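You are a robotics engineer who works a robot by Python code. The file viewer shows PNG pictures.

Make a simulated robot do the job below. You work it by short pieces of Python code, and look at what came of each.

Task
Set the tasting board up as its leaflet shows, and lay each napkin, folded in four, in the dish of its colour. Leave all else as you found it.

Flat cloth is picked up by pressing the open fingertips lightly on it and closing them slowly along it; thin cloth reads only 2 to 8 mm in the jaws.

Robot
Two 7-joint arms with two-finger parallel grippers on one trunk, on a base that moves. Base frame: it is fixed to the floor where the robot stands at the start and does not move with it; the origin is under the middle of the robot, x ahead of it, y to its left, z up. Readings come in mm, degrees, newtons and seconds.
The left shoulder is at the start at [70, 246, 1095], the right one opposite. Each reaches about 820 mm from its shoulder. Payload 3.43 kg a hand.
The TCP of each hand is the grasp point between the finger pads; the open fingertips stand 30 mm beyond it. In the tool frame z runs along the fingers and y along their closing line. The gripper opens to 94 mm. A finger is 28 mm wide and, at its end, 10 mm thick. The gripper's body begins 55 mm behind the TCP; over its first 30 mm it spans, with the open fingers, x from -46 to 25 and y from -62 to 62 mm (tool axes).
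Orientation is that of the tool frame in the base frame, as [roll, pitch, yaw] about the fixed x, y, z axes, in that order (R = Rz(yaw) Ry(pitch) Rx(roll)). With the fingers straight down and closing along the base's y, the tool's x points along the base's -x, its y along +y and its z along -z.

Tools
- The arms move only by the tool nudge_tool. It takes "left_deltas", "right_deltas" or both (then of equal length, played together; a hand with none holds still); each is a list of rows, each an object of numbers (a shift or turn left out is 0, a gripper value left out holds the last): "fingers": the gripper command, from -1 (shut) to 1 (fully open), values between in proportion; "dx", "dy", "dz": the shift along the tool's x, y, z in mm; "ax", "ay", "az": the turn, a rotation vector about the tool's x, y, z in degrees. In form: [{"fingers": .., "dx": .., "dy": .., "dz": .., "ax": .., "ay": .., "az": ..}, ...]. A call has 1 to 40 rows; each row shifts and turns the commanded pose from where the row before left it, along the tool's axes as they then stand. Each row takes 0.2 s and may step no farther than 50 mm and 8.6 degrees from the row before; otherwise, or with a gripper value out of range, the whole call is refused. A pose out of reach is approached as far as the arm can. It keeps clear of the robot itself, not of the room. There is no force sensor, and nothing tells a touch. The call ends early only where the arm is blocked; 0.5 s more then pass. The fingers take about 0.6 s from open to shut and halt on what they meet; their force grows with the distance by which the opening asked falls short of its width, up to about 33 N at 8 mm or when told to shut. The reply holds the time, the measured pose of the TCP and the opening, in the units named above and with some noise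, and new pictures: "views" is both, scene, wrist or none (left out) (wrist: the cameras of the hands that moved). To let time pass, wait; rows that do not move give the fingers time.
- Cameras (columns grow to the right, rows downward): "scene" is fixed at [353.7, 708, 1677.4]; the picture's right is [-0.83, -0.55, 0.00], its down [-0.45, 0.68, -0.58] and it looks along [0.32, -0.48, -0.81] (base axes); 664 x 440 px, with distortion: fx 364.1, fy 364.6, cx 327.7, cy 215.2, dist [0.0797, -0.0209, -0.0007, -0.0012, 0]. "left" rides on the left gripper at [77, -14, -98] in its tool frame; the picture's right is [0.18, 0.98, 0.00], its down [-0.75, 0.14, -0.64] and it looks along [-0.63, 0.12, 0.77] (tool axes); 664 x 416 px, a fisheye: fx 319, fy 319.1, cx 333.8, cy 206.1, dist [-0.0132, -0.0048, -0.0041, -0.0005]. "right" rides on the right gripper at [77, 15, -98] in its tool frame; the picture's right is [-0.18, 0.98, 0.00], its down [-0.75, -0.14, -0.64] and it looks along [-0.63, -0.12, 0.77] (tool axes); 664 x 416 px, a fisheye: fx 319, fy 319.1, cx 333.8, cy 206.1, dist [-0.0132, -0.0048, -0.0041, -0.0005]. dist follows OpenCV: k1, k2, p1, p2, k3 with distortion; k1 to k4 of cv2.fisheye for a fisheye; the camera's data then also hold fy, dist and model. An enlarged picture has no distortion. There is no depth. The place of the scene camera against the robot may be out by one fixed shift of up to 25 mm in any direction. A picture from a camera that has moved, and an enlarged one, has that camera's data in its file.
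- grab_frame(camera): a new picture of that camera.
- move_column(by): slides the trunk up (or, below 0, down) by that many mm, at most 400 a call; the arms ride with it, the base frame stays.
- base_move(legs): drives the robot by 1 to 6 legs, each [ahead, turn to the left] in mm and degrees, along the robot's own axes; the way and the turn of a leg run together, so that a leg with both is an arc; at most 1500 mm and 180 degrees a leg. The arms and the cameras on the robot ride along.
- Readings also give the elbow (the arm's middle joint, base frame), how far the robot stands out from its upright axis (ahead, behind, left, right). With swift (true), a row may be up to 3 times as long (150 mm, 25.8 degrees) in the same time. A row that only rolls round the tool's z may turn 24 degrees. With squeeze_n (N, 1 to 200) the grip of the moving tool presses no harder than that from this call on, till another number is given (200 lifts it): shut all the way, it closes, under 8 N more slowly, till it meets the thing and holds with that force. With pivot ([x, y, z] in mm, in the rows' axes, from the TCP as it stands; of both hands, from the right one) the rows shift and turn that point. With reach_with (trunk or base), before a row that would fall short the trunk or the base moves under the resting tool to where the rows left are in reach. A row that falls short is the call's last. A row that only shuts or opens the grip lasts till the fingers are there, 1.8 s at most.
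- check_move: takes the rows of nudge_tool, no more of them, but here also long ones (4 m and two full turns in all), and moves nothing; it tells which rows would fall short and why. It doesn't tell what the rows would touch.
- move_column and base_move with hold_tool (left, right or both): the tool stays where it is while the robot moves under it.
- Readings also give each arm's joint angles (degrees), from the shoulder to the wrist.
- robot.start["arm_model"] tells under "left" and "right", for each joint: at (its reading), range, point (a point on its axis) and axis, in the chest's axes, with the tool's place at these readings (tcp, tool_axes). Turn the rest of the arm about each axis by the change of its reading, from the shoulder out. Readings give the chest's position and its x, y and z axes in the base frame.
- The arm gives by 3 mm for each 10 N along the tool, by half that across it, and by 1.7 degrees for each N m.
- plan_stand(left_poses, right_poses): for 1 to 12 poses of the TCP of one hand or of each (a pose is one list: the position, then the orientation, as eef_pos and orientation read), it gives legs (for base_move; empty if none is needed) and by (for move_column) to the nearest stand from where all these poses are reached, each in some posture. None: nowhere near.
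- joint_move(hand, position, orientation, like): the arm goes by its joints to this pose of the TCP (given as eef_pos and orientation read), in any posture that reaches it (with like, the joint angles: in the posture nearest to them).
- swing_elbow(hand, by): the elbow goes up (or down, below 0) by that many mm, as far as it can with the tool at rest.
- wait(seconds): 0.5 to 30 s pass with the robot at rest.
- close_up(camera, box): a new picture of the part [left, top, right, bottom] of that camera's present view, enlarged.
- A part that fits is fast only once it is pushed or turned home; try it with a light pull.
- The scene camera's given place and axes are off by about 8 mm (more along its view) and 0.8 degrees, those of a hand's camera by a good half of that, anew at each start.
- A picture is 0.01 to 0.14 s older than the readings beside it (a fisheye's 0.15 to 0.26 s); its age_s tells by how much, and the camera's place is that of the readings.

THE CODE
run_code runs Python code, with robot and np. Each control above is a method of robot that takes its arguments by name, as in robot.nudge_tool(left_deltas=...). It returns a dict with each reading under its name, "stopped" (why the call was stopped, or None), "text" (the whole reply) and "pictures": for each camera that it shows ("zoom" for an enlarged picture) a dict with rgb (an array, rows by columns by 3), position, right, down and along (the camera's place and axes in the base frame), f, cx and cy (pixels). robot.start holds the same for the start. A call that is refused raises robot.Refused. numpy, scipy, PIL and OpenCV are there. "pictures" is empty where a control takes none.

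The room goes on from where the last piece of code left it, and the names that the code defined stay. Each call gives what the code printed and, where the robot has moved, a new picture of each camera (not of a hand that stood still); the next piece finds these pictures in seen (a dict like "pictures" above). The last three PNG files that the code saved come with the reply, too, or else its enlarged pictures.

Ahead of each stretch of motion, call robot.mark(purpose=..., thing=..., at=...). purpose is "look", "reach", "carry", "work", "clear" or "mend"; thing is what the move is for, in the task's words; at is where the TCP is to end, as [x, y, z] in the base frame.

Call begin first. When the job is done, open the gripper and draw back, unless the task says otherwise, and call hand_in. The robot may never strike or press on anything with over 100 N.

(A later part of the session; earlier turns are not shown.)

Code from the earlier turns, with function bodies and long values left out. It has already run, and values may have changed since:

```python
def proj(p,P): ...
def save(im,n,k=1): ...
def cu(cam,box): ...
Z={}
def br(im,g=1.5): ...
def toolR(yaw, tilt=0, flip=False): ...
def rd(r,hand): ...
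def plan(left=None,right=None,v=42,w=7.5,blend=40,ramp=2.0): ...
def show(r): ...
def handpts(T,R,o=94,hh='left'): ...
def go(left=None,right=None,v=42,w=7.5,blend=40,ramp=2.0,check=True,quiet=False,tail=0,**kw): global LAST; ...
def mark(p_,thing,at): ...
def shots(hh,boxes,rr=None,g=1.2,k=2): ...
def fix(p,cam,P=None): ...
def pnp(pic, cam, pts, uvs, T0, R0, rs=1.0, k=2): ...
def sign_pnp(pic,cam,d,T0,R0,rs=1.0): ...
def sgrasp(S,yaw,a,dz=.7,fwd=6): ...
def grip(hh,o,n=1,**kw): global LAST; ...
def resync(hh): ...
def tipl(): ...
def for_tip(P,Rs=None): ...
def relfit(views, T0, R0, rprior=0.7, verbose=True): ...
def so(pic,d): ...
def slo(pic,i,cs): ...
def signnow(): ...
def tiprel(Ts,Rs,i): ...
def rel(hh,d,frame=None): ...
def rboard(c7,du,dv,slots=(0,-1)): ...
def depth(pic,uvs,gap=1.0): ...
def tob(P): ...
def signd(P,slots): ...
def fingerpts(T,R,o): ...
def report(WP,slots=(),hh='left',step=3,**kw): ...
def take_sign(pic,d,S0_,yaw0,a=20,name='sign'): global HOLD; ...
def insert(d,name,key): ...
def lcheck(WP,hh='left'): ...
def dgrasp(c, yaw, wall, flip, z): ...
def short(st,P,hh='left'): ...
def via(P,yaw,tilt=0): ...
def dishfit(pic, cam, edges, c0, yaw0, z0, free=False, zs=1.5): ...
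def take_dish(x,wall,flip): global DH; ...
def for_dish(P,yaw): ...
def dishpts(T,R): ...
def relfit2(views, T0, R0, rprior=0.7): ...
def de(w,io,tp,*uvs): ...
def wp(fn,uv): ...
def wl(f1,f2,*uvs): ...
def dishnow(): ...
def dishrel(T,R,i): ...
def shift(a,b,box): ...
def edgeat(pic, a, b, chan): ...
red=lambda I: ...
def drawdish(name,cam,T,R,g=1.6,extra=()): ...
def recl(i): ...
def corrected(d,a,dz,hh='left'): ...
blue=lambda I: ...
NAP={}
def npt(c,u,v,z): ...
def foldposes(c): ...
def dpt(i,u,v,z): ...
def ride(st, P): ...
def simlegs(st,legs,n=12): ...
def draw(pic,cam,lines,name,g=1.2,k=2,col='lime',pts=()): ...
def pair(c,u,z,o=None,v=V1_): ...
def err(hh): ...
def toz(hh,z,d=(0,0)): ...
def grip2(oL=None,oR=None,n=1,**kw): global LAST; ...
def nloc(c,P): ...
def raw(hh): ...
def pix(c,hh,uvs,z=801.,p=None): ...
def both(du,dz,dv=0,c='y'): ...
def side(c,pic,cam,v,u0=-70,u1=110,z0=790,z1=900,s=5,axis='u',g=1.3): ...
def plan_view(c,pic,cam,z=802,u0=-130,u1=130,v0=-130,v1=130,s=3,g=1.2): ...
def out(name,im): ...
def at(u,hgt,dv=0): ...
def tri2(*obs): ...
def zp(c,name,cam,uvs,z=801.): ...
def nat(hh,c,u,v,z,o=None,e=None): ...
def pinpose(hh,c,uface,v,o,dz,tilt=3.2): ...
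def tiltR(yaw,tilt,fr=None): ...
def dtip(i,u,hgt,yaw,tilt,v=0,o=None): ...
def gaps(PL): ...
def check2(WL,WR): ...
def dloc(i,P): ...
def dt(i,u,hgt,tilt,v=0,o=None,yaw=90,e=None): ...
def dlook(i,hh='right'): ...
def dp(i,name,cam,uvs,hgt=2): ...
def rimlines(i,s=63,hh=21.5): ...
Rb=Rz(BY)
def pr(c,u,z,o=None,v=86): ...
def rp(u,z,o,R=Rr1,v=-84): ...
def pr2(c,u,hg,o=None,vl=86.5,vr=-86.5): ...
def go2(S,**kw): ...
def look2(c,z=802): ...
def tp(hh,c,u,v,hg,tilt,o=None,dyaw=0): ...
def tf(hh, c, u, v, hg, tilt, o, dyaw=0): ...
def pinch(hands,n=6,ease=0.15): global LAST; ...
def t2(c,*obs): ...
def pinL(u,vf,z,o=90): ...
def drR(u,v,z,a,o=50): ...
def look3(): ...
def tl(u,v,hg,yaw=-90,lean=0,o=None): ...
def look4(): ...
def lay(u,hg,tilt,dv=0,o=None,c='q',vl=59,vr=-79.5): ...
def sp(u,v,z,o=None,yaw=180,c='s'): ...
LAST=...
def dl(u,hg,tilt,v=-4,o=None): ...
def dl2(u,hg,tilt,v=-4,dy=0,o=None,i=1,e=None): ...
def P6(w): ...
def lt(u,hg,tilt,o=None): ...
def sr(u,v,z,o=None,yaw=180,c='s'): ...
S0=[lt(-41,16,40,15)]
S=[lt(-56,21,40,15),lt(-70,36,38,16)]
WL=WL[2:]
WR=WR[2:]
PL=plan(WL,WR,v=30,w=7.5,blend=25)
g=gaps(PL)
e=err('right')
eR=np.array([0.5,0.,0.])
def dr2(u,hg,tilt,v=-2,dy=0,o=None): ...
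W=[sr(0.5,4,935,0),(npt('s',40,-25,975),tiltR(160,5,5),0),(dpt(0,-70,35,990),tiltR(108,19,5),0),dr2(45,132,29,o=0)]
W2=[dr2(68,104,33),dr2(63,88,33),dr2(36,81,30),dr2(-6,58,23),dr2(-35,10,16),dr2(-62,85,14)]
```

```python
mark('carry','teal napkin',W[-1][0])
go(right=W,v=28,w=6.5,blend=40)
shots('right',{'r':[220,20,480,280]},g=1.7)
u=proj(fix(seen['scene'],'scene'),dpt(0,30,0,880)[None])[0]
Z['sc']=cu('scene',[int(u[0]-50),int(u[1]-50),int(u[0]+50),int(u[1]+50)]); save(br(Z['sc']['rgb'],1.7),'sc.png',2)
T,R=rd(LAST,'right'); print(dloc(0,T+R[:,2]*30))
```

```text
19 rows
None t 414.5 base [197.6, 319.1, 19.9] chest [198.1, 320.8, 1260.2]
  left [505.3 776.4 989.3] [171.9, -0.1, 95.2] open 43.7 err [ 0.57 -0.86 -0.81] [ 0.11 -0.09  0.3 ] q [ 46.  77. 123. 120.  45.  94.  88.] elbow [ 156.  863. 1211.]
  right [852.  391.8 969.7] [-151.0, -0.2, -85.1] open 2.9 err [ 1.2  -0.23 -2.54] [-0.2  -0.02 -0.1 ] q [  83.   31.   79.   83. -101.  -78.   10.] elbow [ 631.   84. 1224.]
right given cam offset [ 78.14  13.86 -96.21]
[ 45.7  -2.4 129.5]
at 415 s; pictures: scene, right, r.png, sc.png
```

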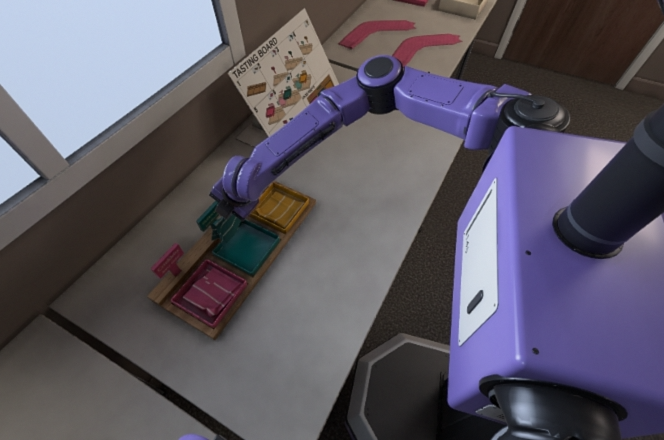

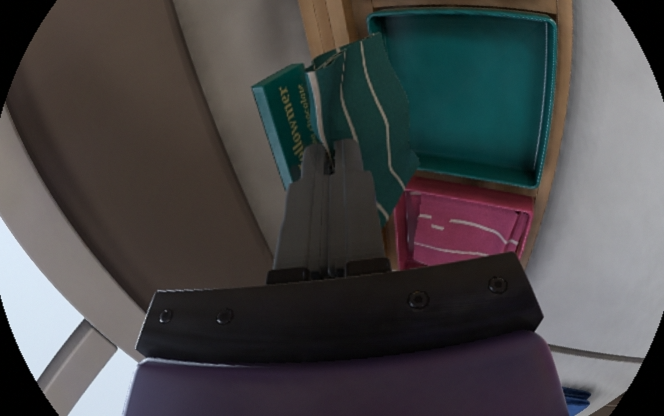

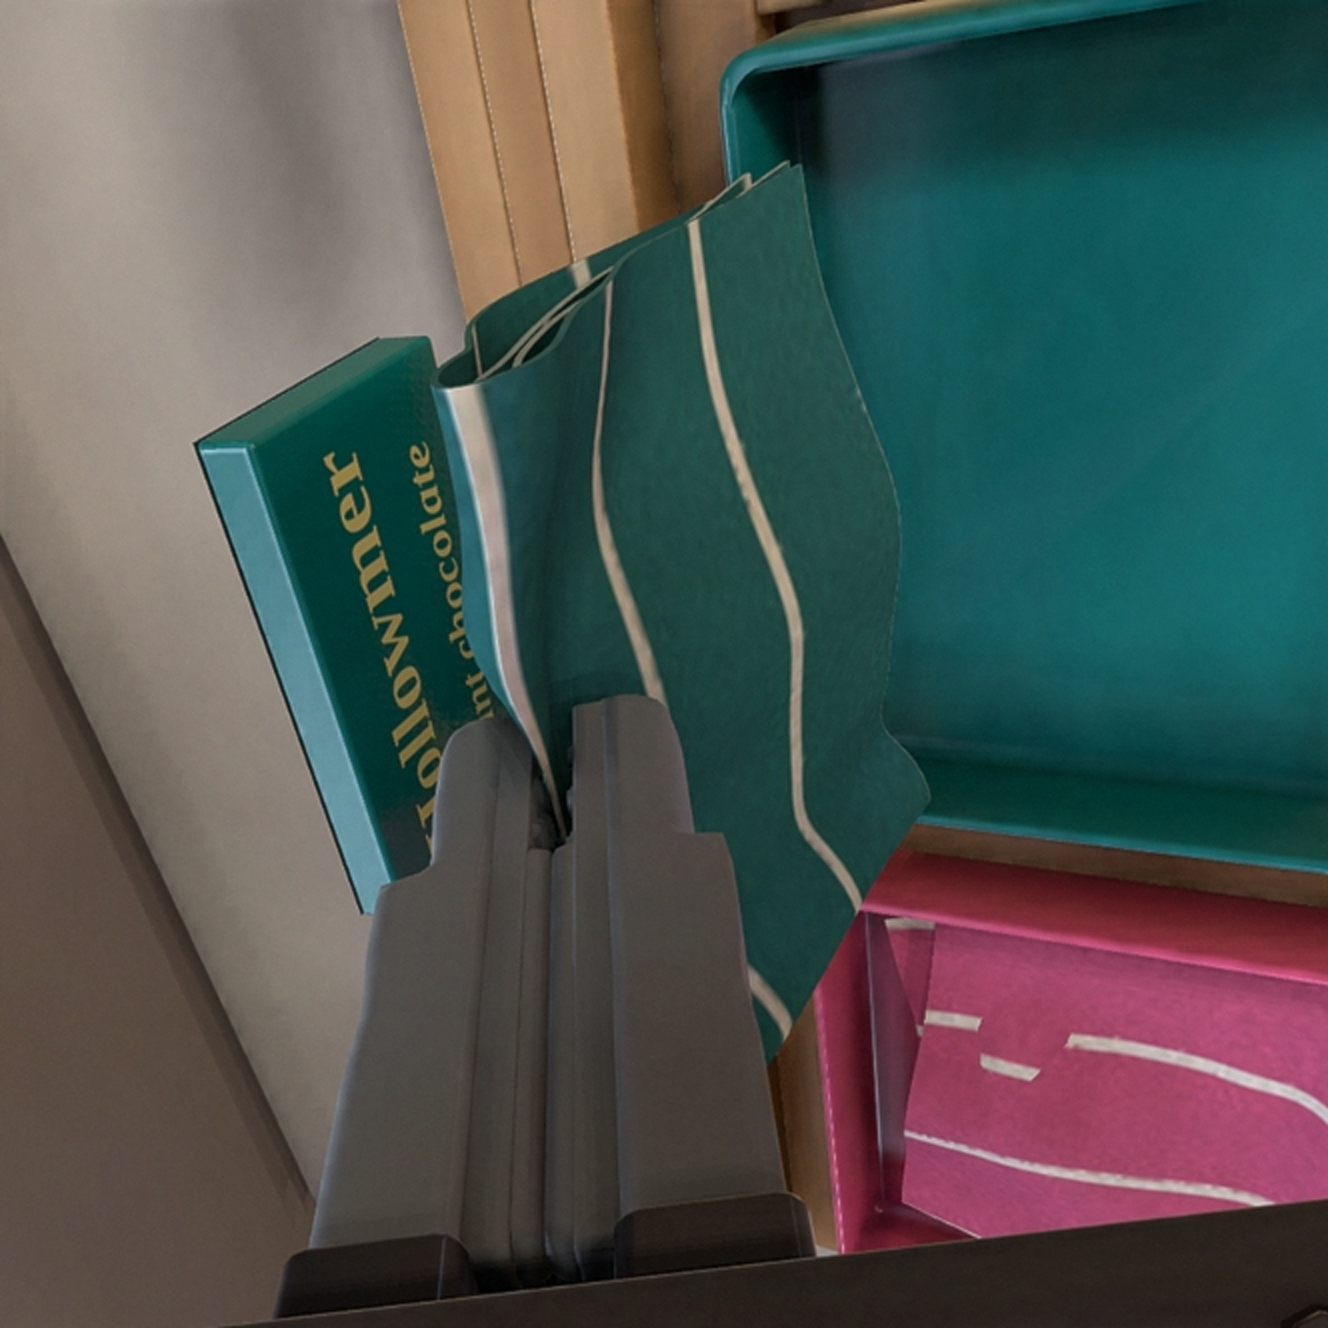

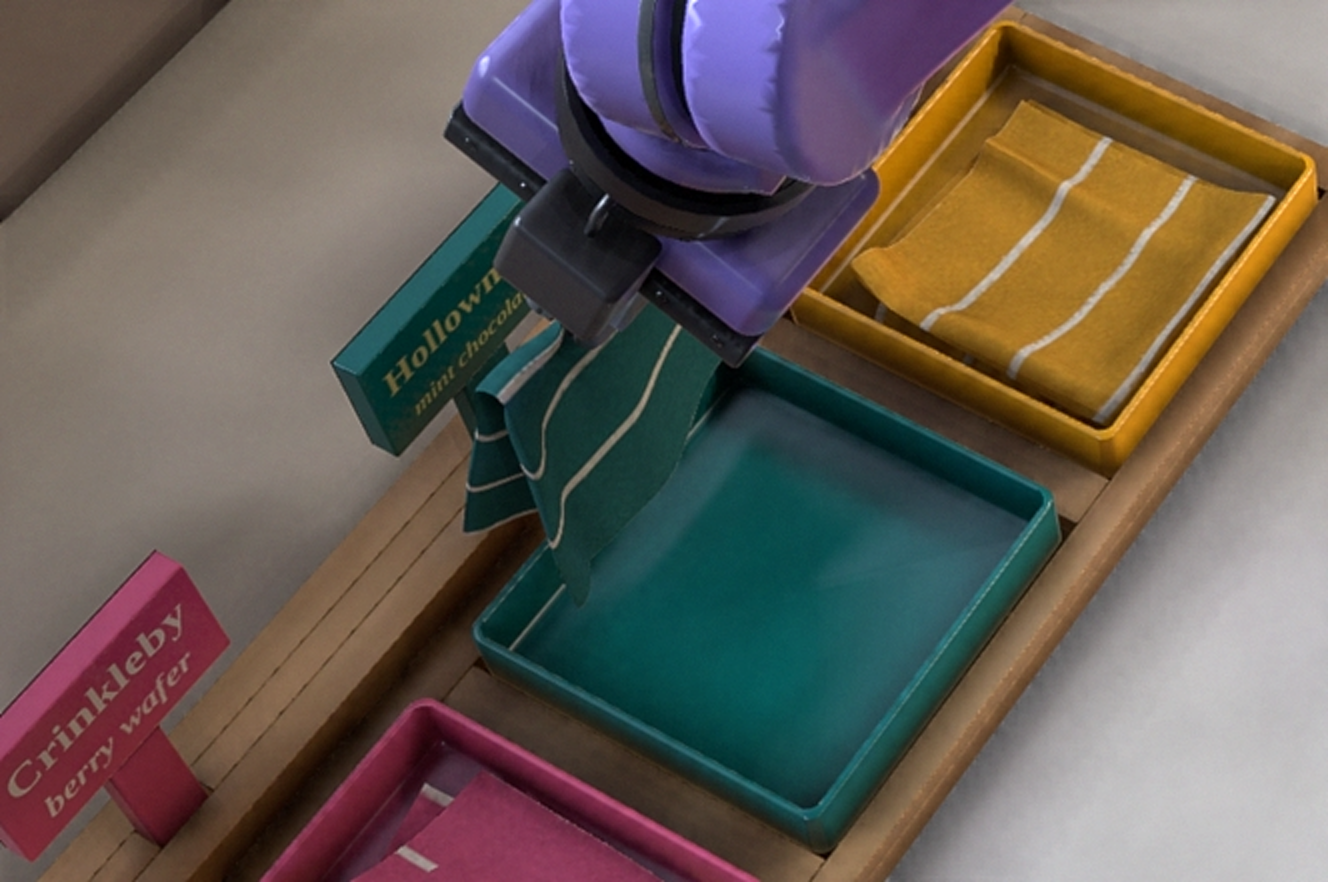

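```python
def t2d(i,*obs):
    r_=tri2(*obs); return dloc(i,r_[0]).round(1),np.round(r_[1],1)
print(t2d(0,(Z['r'],'right',(930,797)),(Z['sc'],'scene',(583,606))))
pts=[(802,167),(830,310),(897,500),(884,720),(930,797),(750,175)]
for hg in(40,50): print(hg,dp(0,'r','right',pts,hg).round(0)[:,:2].tolist())
for hg in(40,50,60): print(hg,dp(0,'sc','scene',[(464,533),(583,606)],hg).round(0)[:,:2].tolist())
print(dp(0,'sc','scene',[(483,633),(815,813),(1047,495)],21.5).round(1))
```

```text
(array([30.9, 47.2, 43.3]), array([1.5, 1.5]))
40 [[50.0, -49.0], [47.0, -31.0], [38.0, -3.0], [41.0, 36.0], [33.0, 50.0], [57.0, -49.0]]
50 [[46.0, -51.0], [43.0, -33.0], [34.0, -7.0], [38.0, 30.0], [30.0, 43.0], [53.0, -50.0]]
40 [[78.0, 44.0], [31.0, 46.0]]
50 [[72.0, 47.0], [25.0, 49.0]]
60 [[66.0, 51.0], [20.0, 53.0]]
[[ 61.8  62.   21.5]
 [-61.2  60.9  21.5]
 [-58.5 -62.9  21.5]]
at 415 s; pictures: none, as the robot has not moved
```

```python
eR=np.array([0.6,0.,-2.0])
W=[dr2(60,108,31,-2,-8),dr2(58,86,31,-2,-8),dr2(34,80,28,-2,-4),dr2(8,69,25,-2,-2),dr2(-8,55,22,-2,0)]
for T,R,o in W:
    H=np.vstack([handpts(T,R,0,'right'),fingerpts(T,R,3)]); print(np.round(T),round(signd(H,(1,0,-1)),1))
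mark('carry','teal napkin',dr2(-35,10,16)[0])
go(right=W,v=12,w=4,blend=9)
shots('right',{'r':[190,0,470,280]},g=1.7)
u=proj(fix(seen['scene'],'scene'),dpt(0,10,0,840)[None])[0]
Z['sc']=cu('scene',[int(u[0]-45),int(u[1]-45),int(u[0]+45),int(u[1]+45)]); save(br(Z['sc']['rgb'],1.8),'sc.png',2)
T,R=rd(LAST,'right'); print(dloc(0,T+R[:,2]*30))
```

```text
[865. 395. 950.] 28.5
[863. 395. 928.] 27.4
[840. 392. 922.] 51.9
[816. 389. 912.] 78.1
[801. 388. 899.] 94.3
12 rows
None t 418.3 base [197.6, 319.1, 19.9] chest [198.3, 322.1, 1257.6]
  left [505.3 776.5 989.3] [171.9, -0.1, 95.2] open 43.7 err [ 0.57 -0.76 -0.81] [ 0.11 -0.09  0.3 ] q [ 46.  77. 123. 120.  46.  94.  88.] elbow [ 155.  862. 1209.]
  right [801.3 389.4 897.3] [-158.0, 0.2, -85.0] open 2.9 err [ 0.1   1.7  -1.52] [0.2  0.02 0.  ] q [  78.   31.   76.   85. -101.  -76.   12.] elbow [ 631.   86. 1196.]
right given cam offset [ 76.82  13.88 -99.41]
[-8.3 -0.2 55.5]
at 418 s; pictures: scene, right, r.png, sc.png
```

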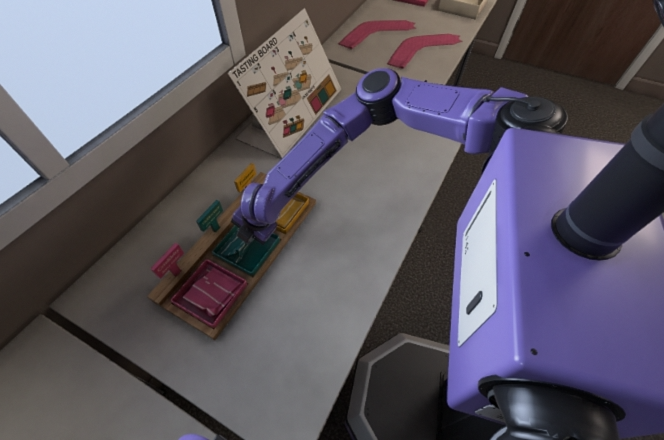

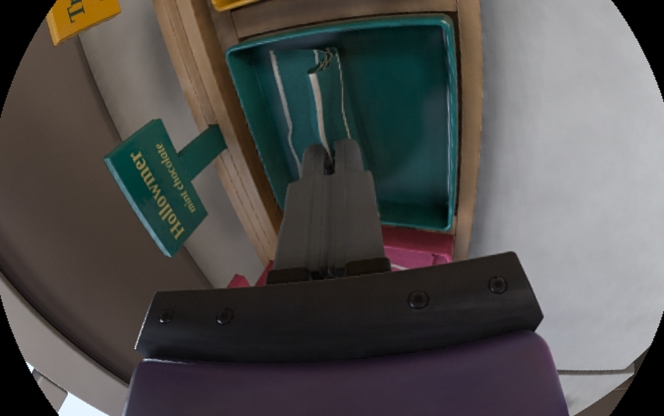

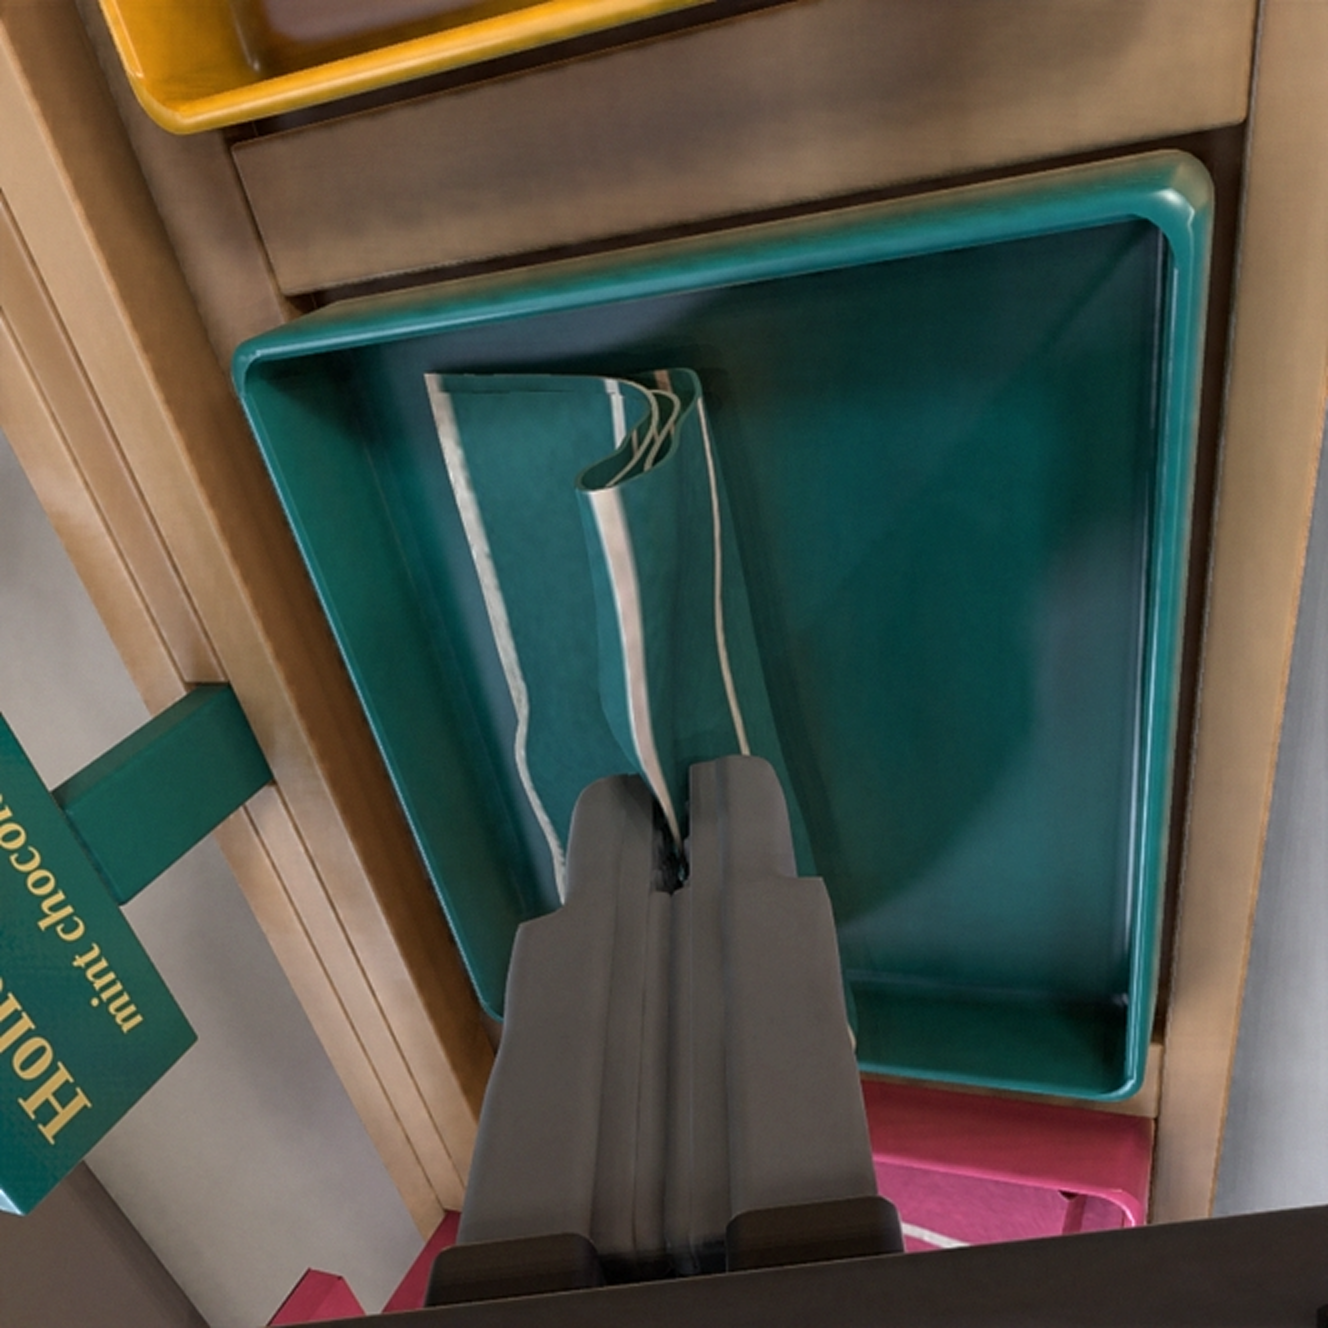

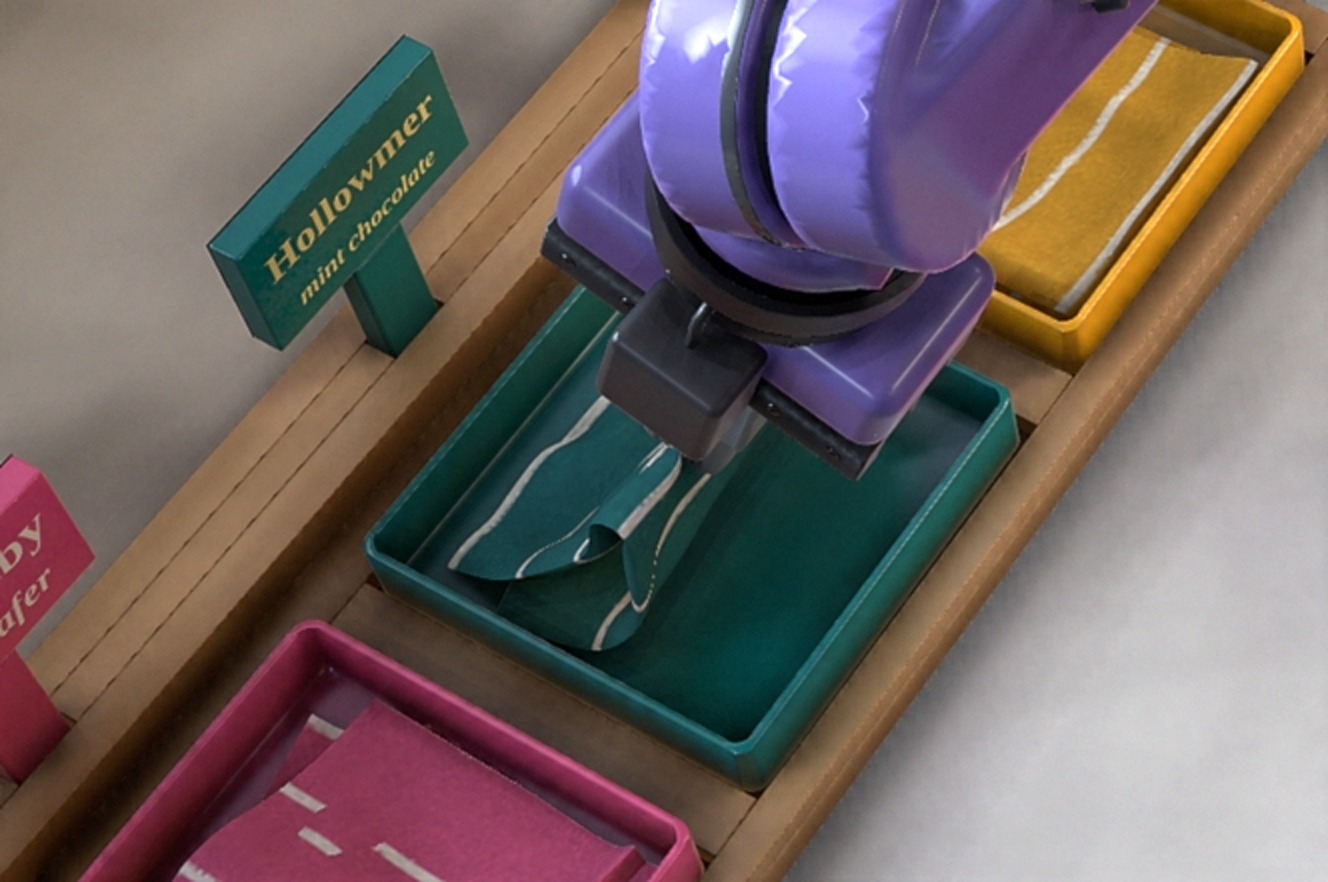

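```python
eR=np.array([0.2,1.0,-1.5])
W=[dr2(-26,38,19,-2.5),dr2(-35,20,16,-2.5),dr2(-35,10,16,-2.5)]
mark('carry','teal napkin',W[-1][0])
go(right=W,v=10,w=4,blend=8)
shots('right',{'r':[140,0,440,300]},g=1.7)
u=proj(fix(seen['scene'],'scene'),dpt(0,10,0,840)[None])[0]
Z['sc']=cu('scene',[int(u[0]-45),int(u[1]-45),int(u[0]+45),int(u[1]+45)]); save(br(Z['sc']['rgb'],1.8),'sc.png',2)
T,R=rd(LAST,'right'); print(dloc(0,T+R[:,2]*30))
```

```text
7 rows
None t 420.0 base [197.6, 319.1, 19.9] chest [197.5, 322.0, 1258.0]
  left [505.3 776.5 989.3] [171.9, -0.1, 95.2] open 43.7 err [ 0.57 -0.76 -0.81] [ 0.11 -0.09  0.3 ] q [ 46.  77. 123. 120.  45.  94.  88.] elbow [ 156.  864. 1207.]
  right [776.2 385.2 855.3] [-164.1, -0.1, -85.1] open 2.9 err [-1.5   1.09  0.96] [-0.11  0.09 -0.1 ] q [ 74.  29.  76.  82. -98. -74.  10.] elbow [ 626.   93. 1178.]
right given cam offset [ 77.2   13.1  -96.44]
[-36.7  -2.3  12.4]
at 420 s; pictures: scene, right, r.png, sc.png
```

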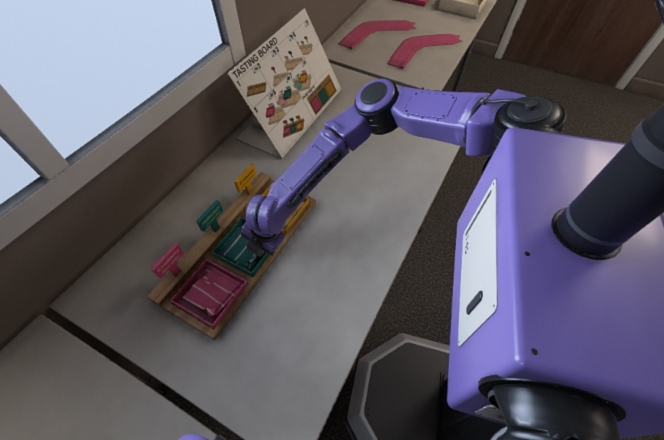

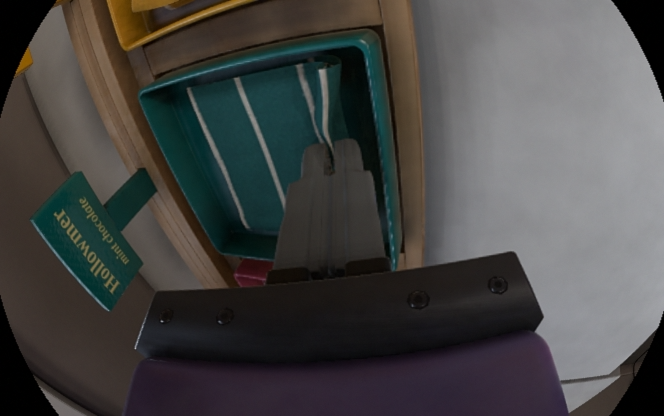

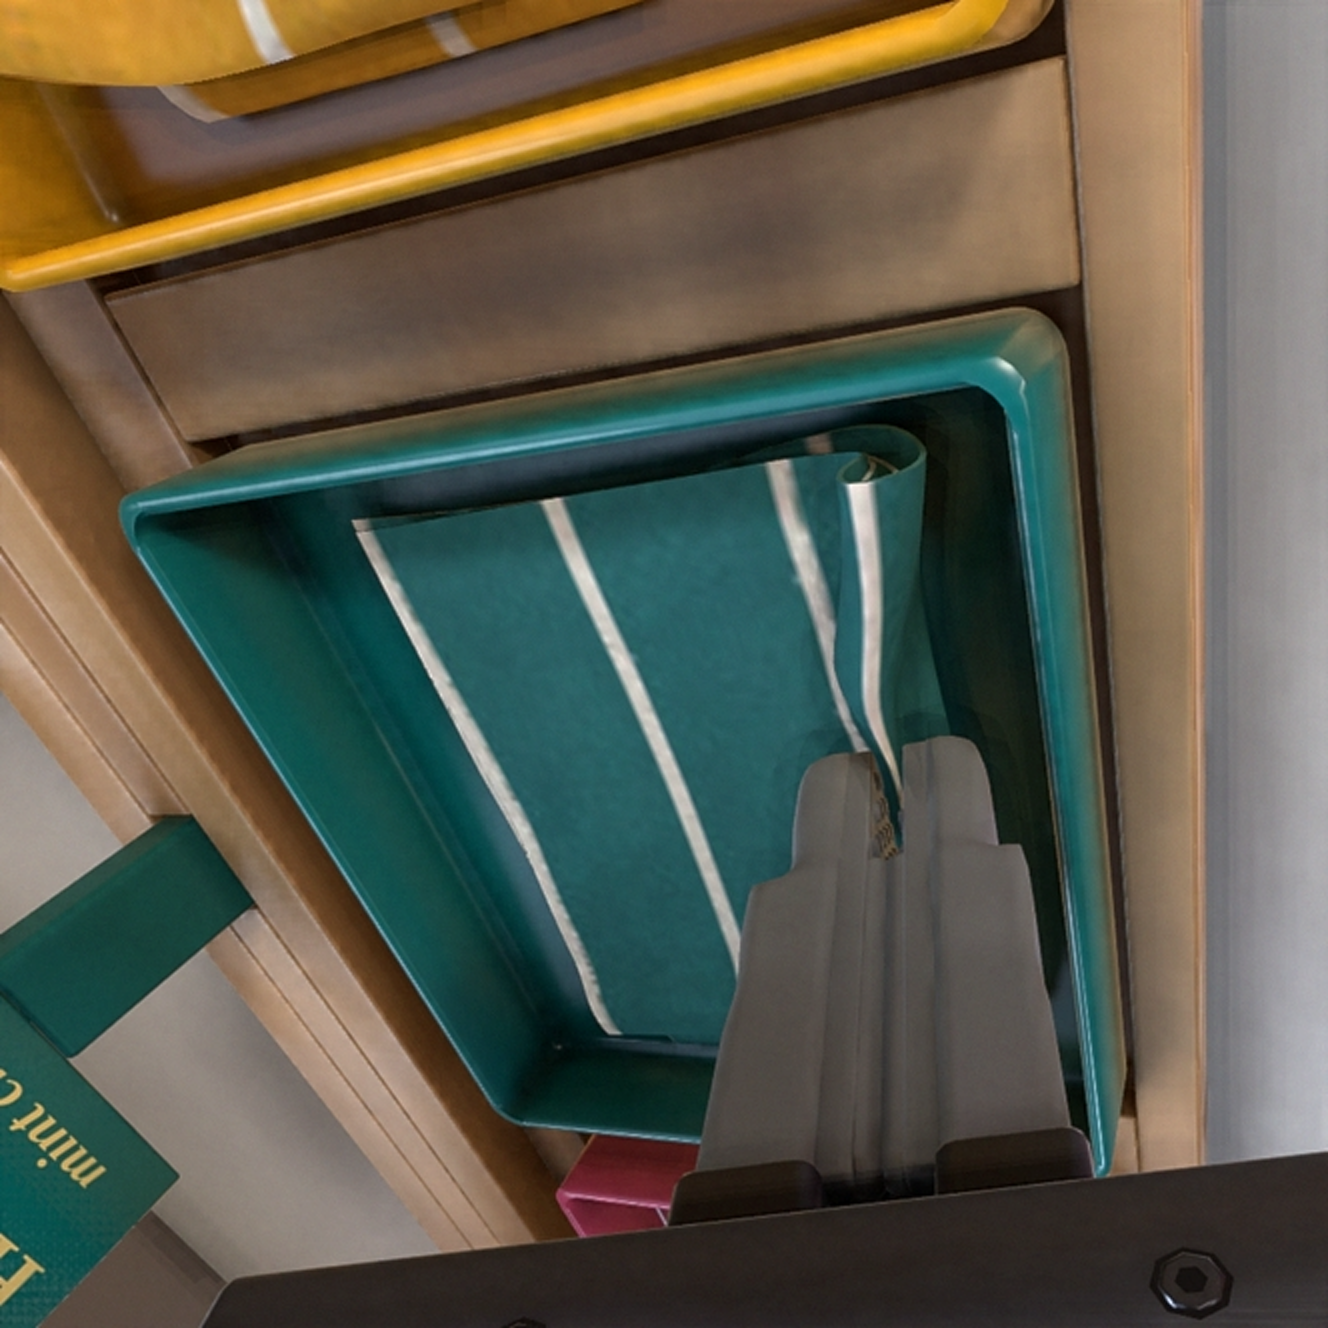

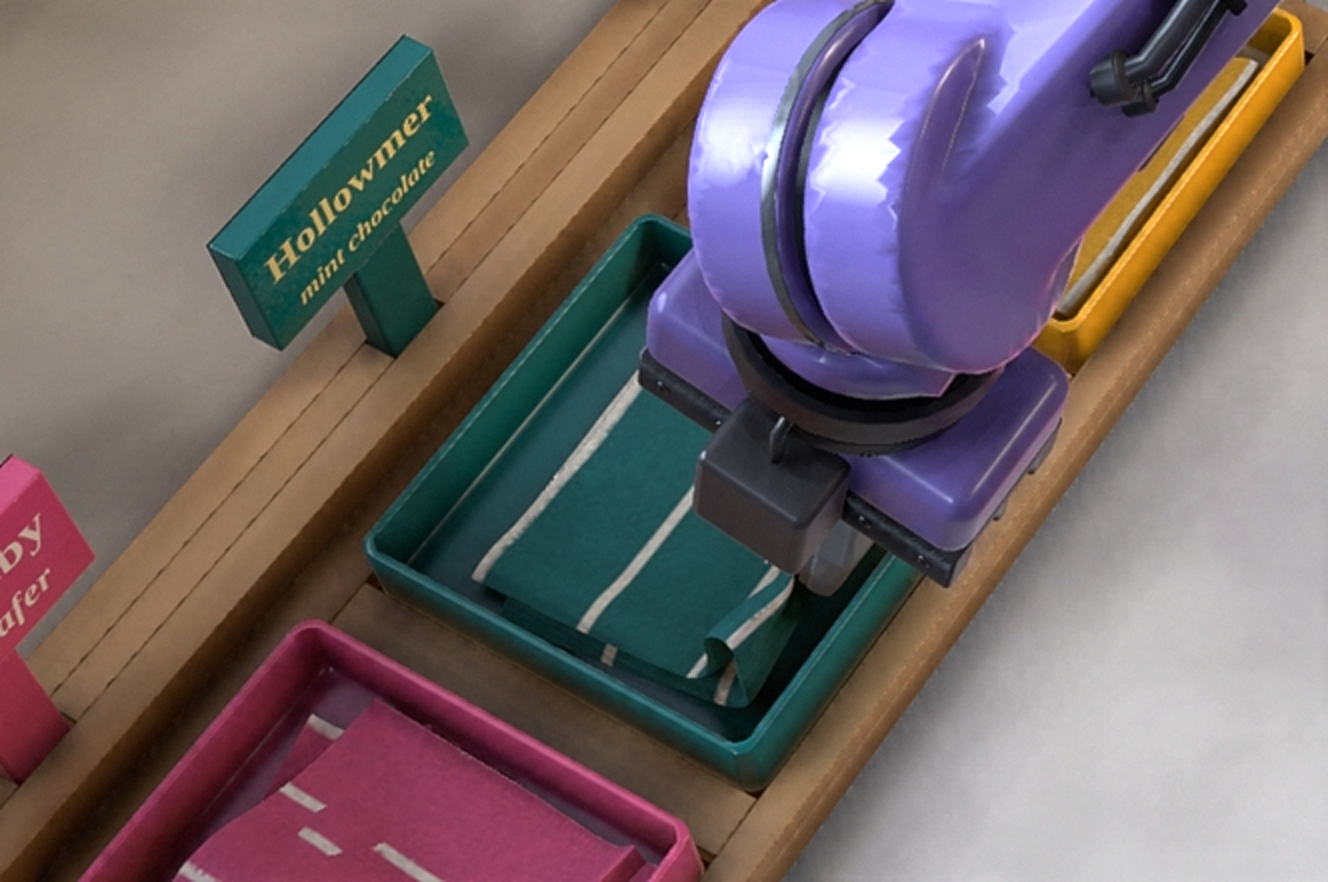

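```python
eR=np.array([-0.8,1.0,0.5])
mark('clear','teal napkin',dr2(-66,85,12)[0])
grip('right',10,n=1)
go(right=[dr2(-37,18,16,-2.5,o=10),dr2(-41,27,13,-2.5,o=10),dr2(-48,34,11,-2.5,o=10),dr2(-66,85,12,-2.5,o=24)],v=10,w=4,blend=6)
shots('right',{'r':[170,0,450,280]},g=1.7)
u=proj(fix(seen['scene'],'scene'),dpt(0,10,0,840)[None])[0]
Z['sc']=cu('scene',[int(u[0]-45),int(u[1]-45),int(u[0]+45),int(u[1]+45)]); save(br(Z['sc']['rgb'],1.8),'sc.png',2)
```

```text
None t 420.5 base [197.6, 319.1, 19.9] chest [197.5, 322.0, 1258.0]
  left [505.3 776.5 989.3] [171.9, -0.1, 95.2] open 43.7 err [ 0.57 -0.76 -0.81] [ 0.11 -0.09  0.3 ] q [ 46.  77. 123. 120.  45.  94.  88.] elbow [ 156.  864. 1207.]
  right [775.9 384.6 854.5] [-164.1, -0.1, -85.1] open 9.5 err [-1.8   0.49  0.16] [-0.11  0.09 -0.1 ] q [ 74.  29.  75.  82. -98. -73.  10.] elbow [ 624.   94. 1177.]
10 rows
None t 422.9 base [197.6, 319.1, 19.9] chest [197.4, 322.4, 1255.2]
  left [505.1 776.5 989.5] [171.9, -0.1, 95.2] open 43.7 err [ 0.37 -0.76 -0.61] [ 0.11 -0.09  0.3 ] q [ 46.  77. 123. 120.  46.  94.  88.] elbow [ 157.  863. 1206.]
  right [750.5 382.8 926.5] [-167.9, 0.0, -85.1] open 23.9 err [ 0.66  1.21 -1.34] [ 0.01 -0.1  -0.1 ] q [ 82.  34.  78.  94. -86. -84.  14.] elbow [ 634.   66. 1211.]
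right given cam offset [ 78.35  15.3  -98.09]
at 423 s; pictures: scene, right, r.png, sc.png
```

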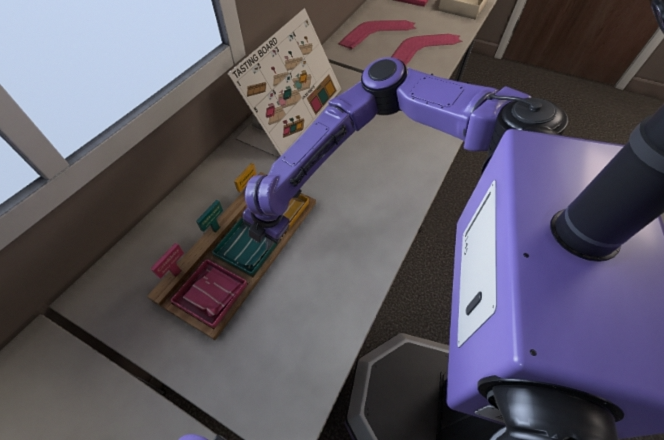

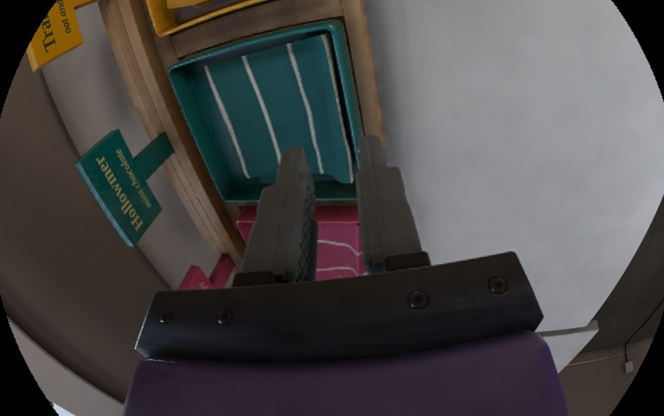

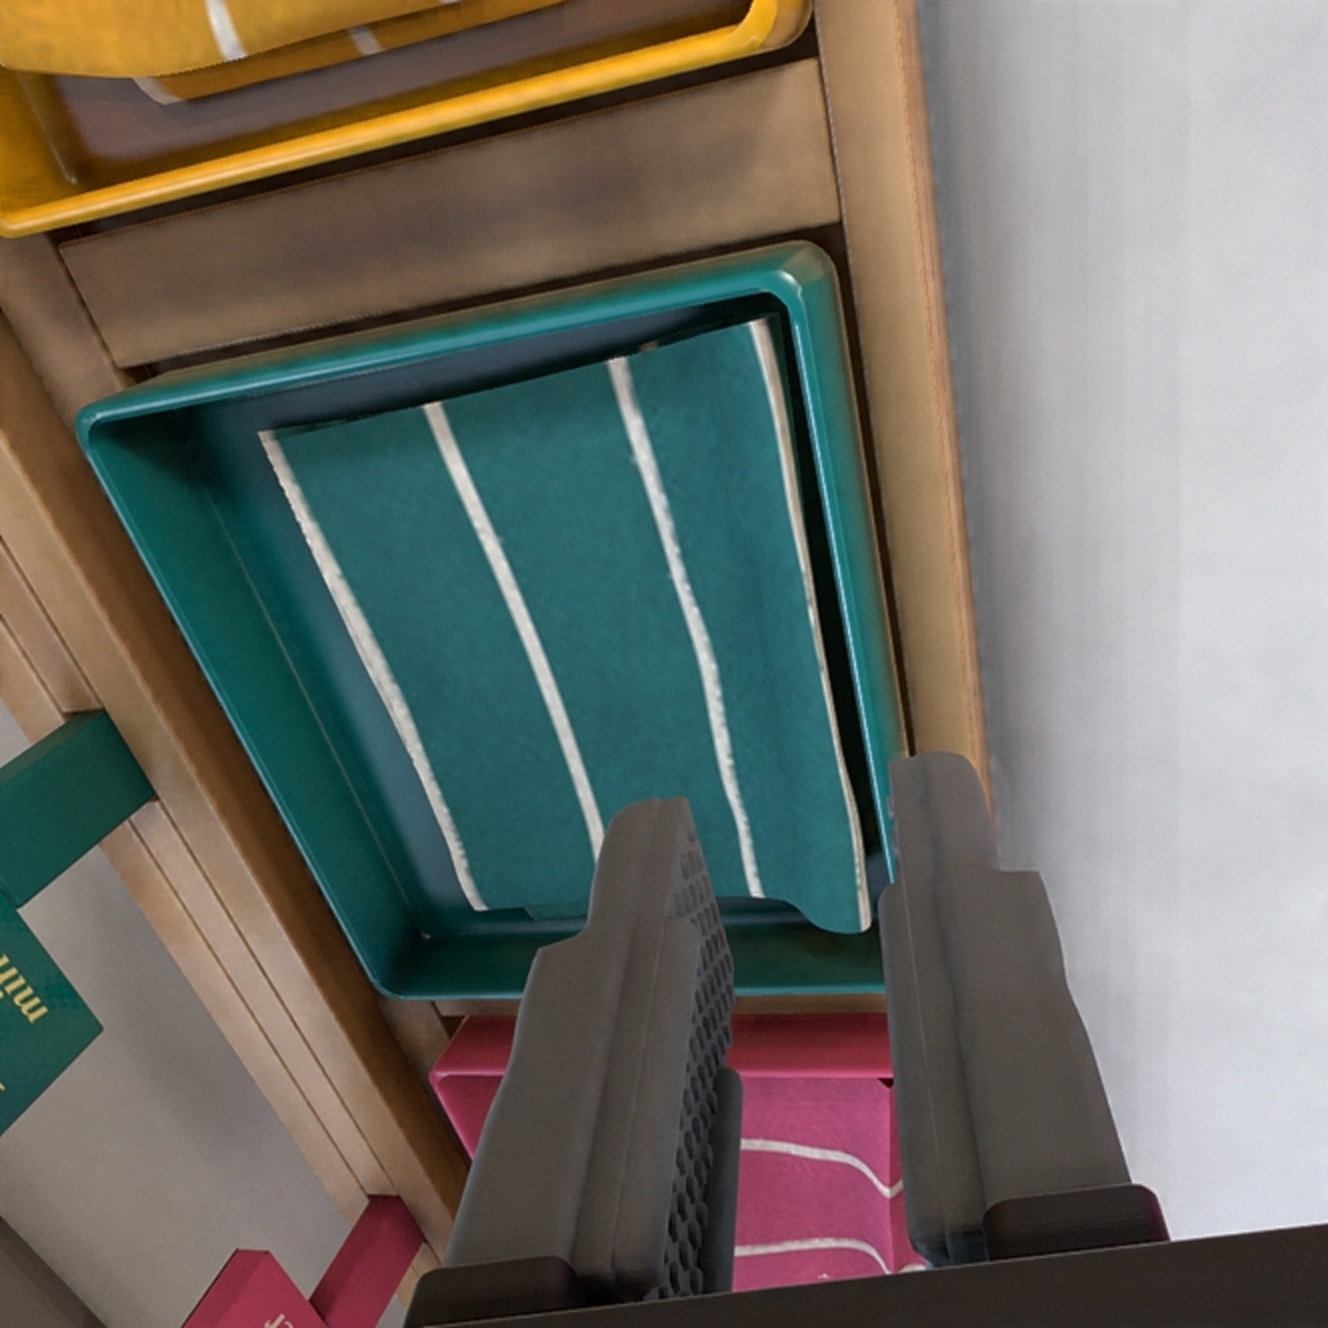

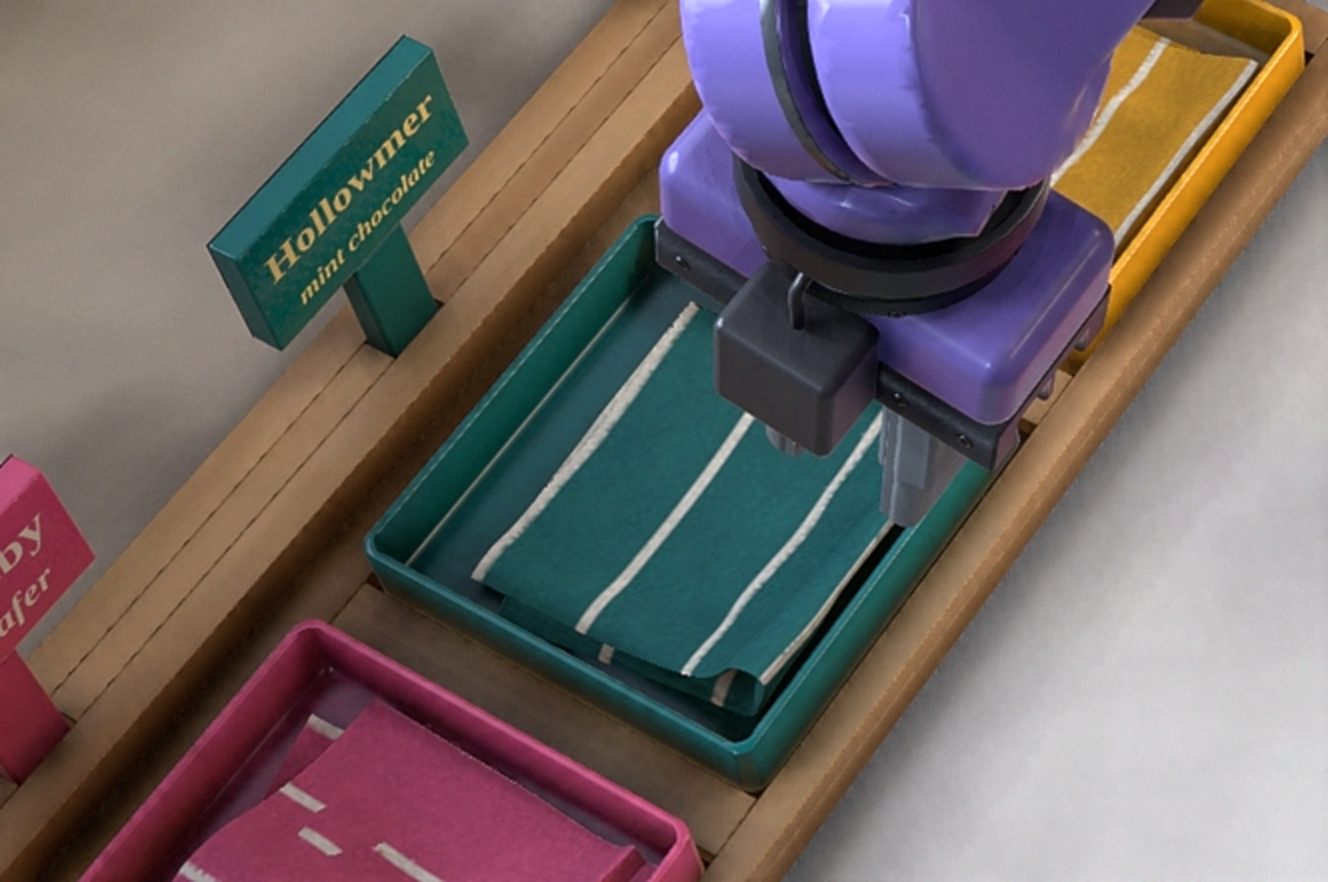

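```python
u=proj(fix(seen['scene'],'scene'),dpt(1,0,0,825)[None])[0]
Z['sp']=cu('scene',[int(u[0]-40),int(u[1]-37),int(u[0]+40),int(u[1]+37)]); save(br(Z['sp']['rgb'],1.8),'sp.png',2)
NAP['dp']=(dpt(1,0,0,0)[:2],float(np.degrees(np.arctan2(Rb[1,0],Rb[0,0]))))
a=plan_view('dp',Z['sp'],'scene',819,u0=-75,u1=75,v0=-75,v1=75,s=4.4,g=1.8)
b=plan_view('dp',Z['l3'] if False else Z['sp'],'scene',835.5,u0=-75,u1=75,v0=-75,v1=75,s=4.4,g=1.8)
out('pv',np.hstack([a,b]))
```

```text
at 423 s; pictures: sp.png, pv.png
```

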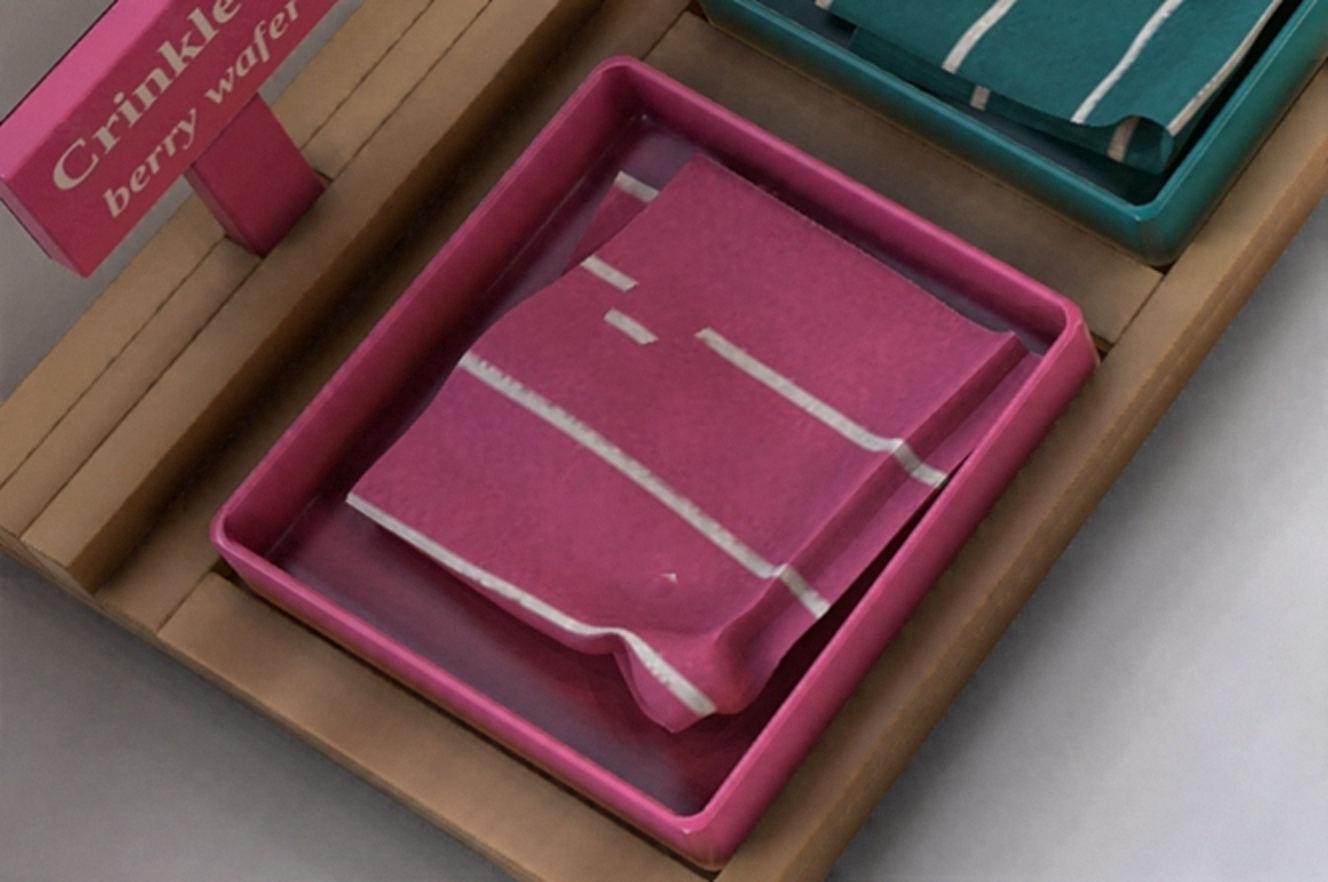

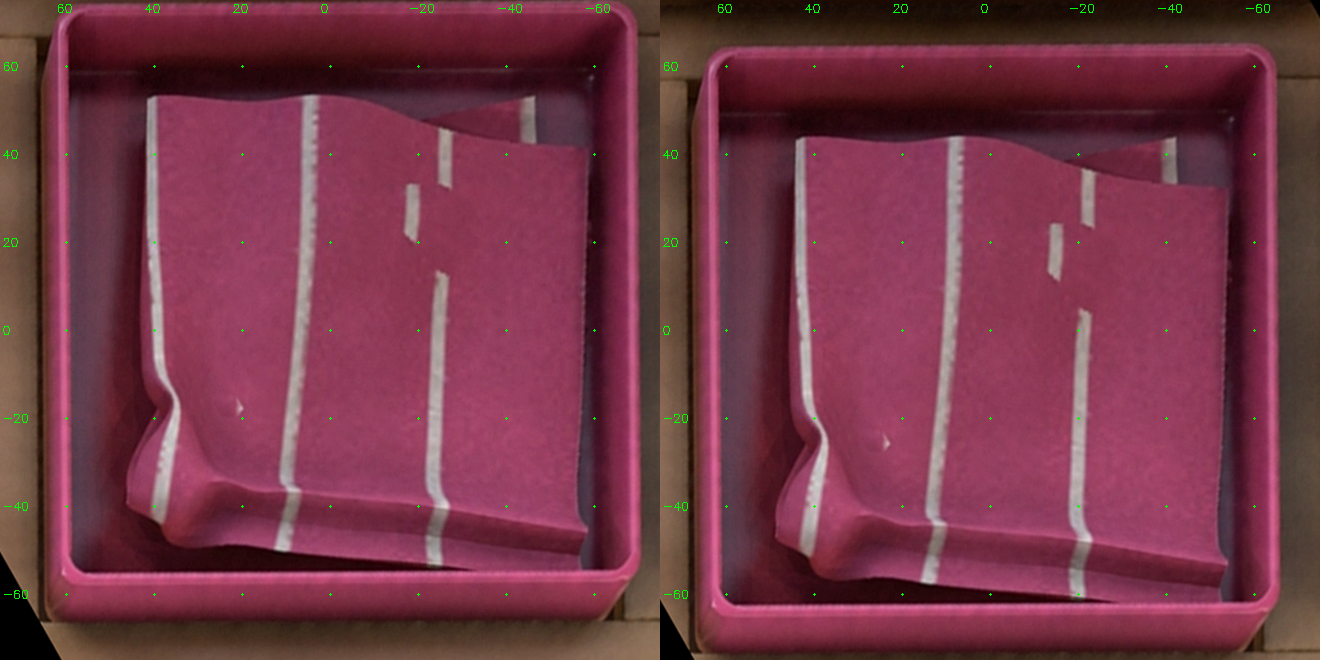

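```python
show(LAST)
eR=np.array([0.3,1.0,-1.2])
def dq(u,hg,tilt=25,v=-22,dy=0,o=None): return dl2(u,hg,tilt,v,dy,o,i=1,e=eR)
for tl_ in(20,25,30):
    W=[(dpt(1,-45,-70,935),tiltR(90,tl_-5),10),dq(18,34,tl_,o=0)]; W2=[dq(20,5,tl_),dq(33,5,tl_,-18,6),dq(25,40,tl_,-18,6)]
    print(tl_,lcheck(W+W2,'right')[:300])
    for T,R,o in W+W2:
        H=np.vstack([handpts(T,R,0,'right'),fingerpts(T,R,0)]); print('  ',np.round(T),round(signd(H,(1,0,-1)),1),round(H[:,2].min(),1))
```

```text
None t 422.9 base [197.6, 319.1, 19.9] chest [197.4, 322.4, 1255.2]
  left [505.1 776.5 989.5] [171.9, -0.1, 95.2] open 43.7 err [ 0.37 -0.76 -0.61] [ 0.11 -0.09  0.3 ] q [ 46.  77. 123. 120.  46.  94.  88.] elbow [ 157.  863. 1206.]
  right [750.5 382.8 926.5] [-167.9, 0.0, -85.1] open 23.9 err [ 0.66  1.21 -1.34] [ 0.01 -0.1  -0.1 ] q [ 82.  34.  78.  94. -86. -84.  14.] elbow [ 634.   66. 1211.]
20 every row is in reach
   [769. 469. 935.] 124.9 902.9
   [817. 520. 877.] 60.7 845.1
   [819. 520. 848.] 49.5 816.1
   [832. 524. 848.] 34.1 816.1
   [824. 524. 883.] 56.8 851.1
25 every row is in reach
   [769. 469. 935.] 122.7 902.7
   [815. 520. 876.] 69.4 844.1
   [817. 520. 847.] 58.6 815.1
   [829. 524. 847.] 43.2 815.1
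   [821. 523. 882.] 63.1 850.1
30 every row is in reach
   [769. 469. 935.] 120.7 902.7
   [812. 520. 875.] 73.0 843.2
   [814. 520. 846.] 67.7 814.2
   [827. 523. 846.] 52.4 814.2
   [819. 523. 881.] 63.3 849.2
at 423 s; pictures: scene
```

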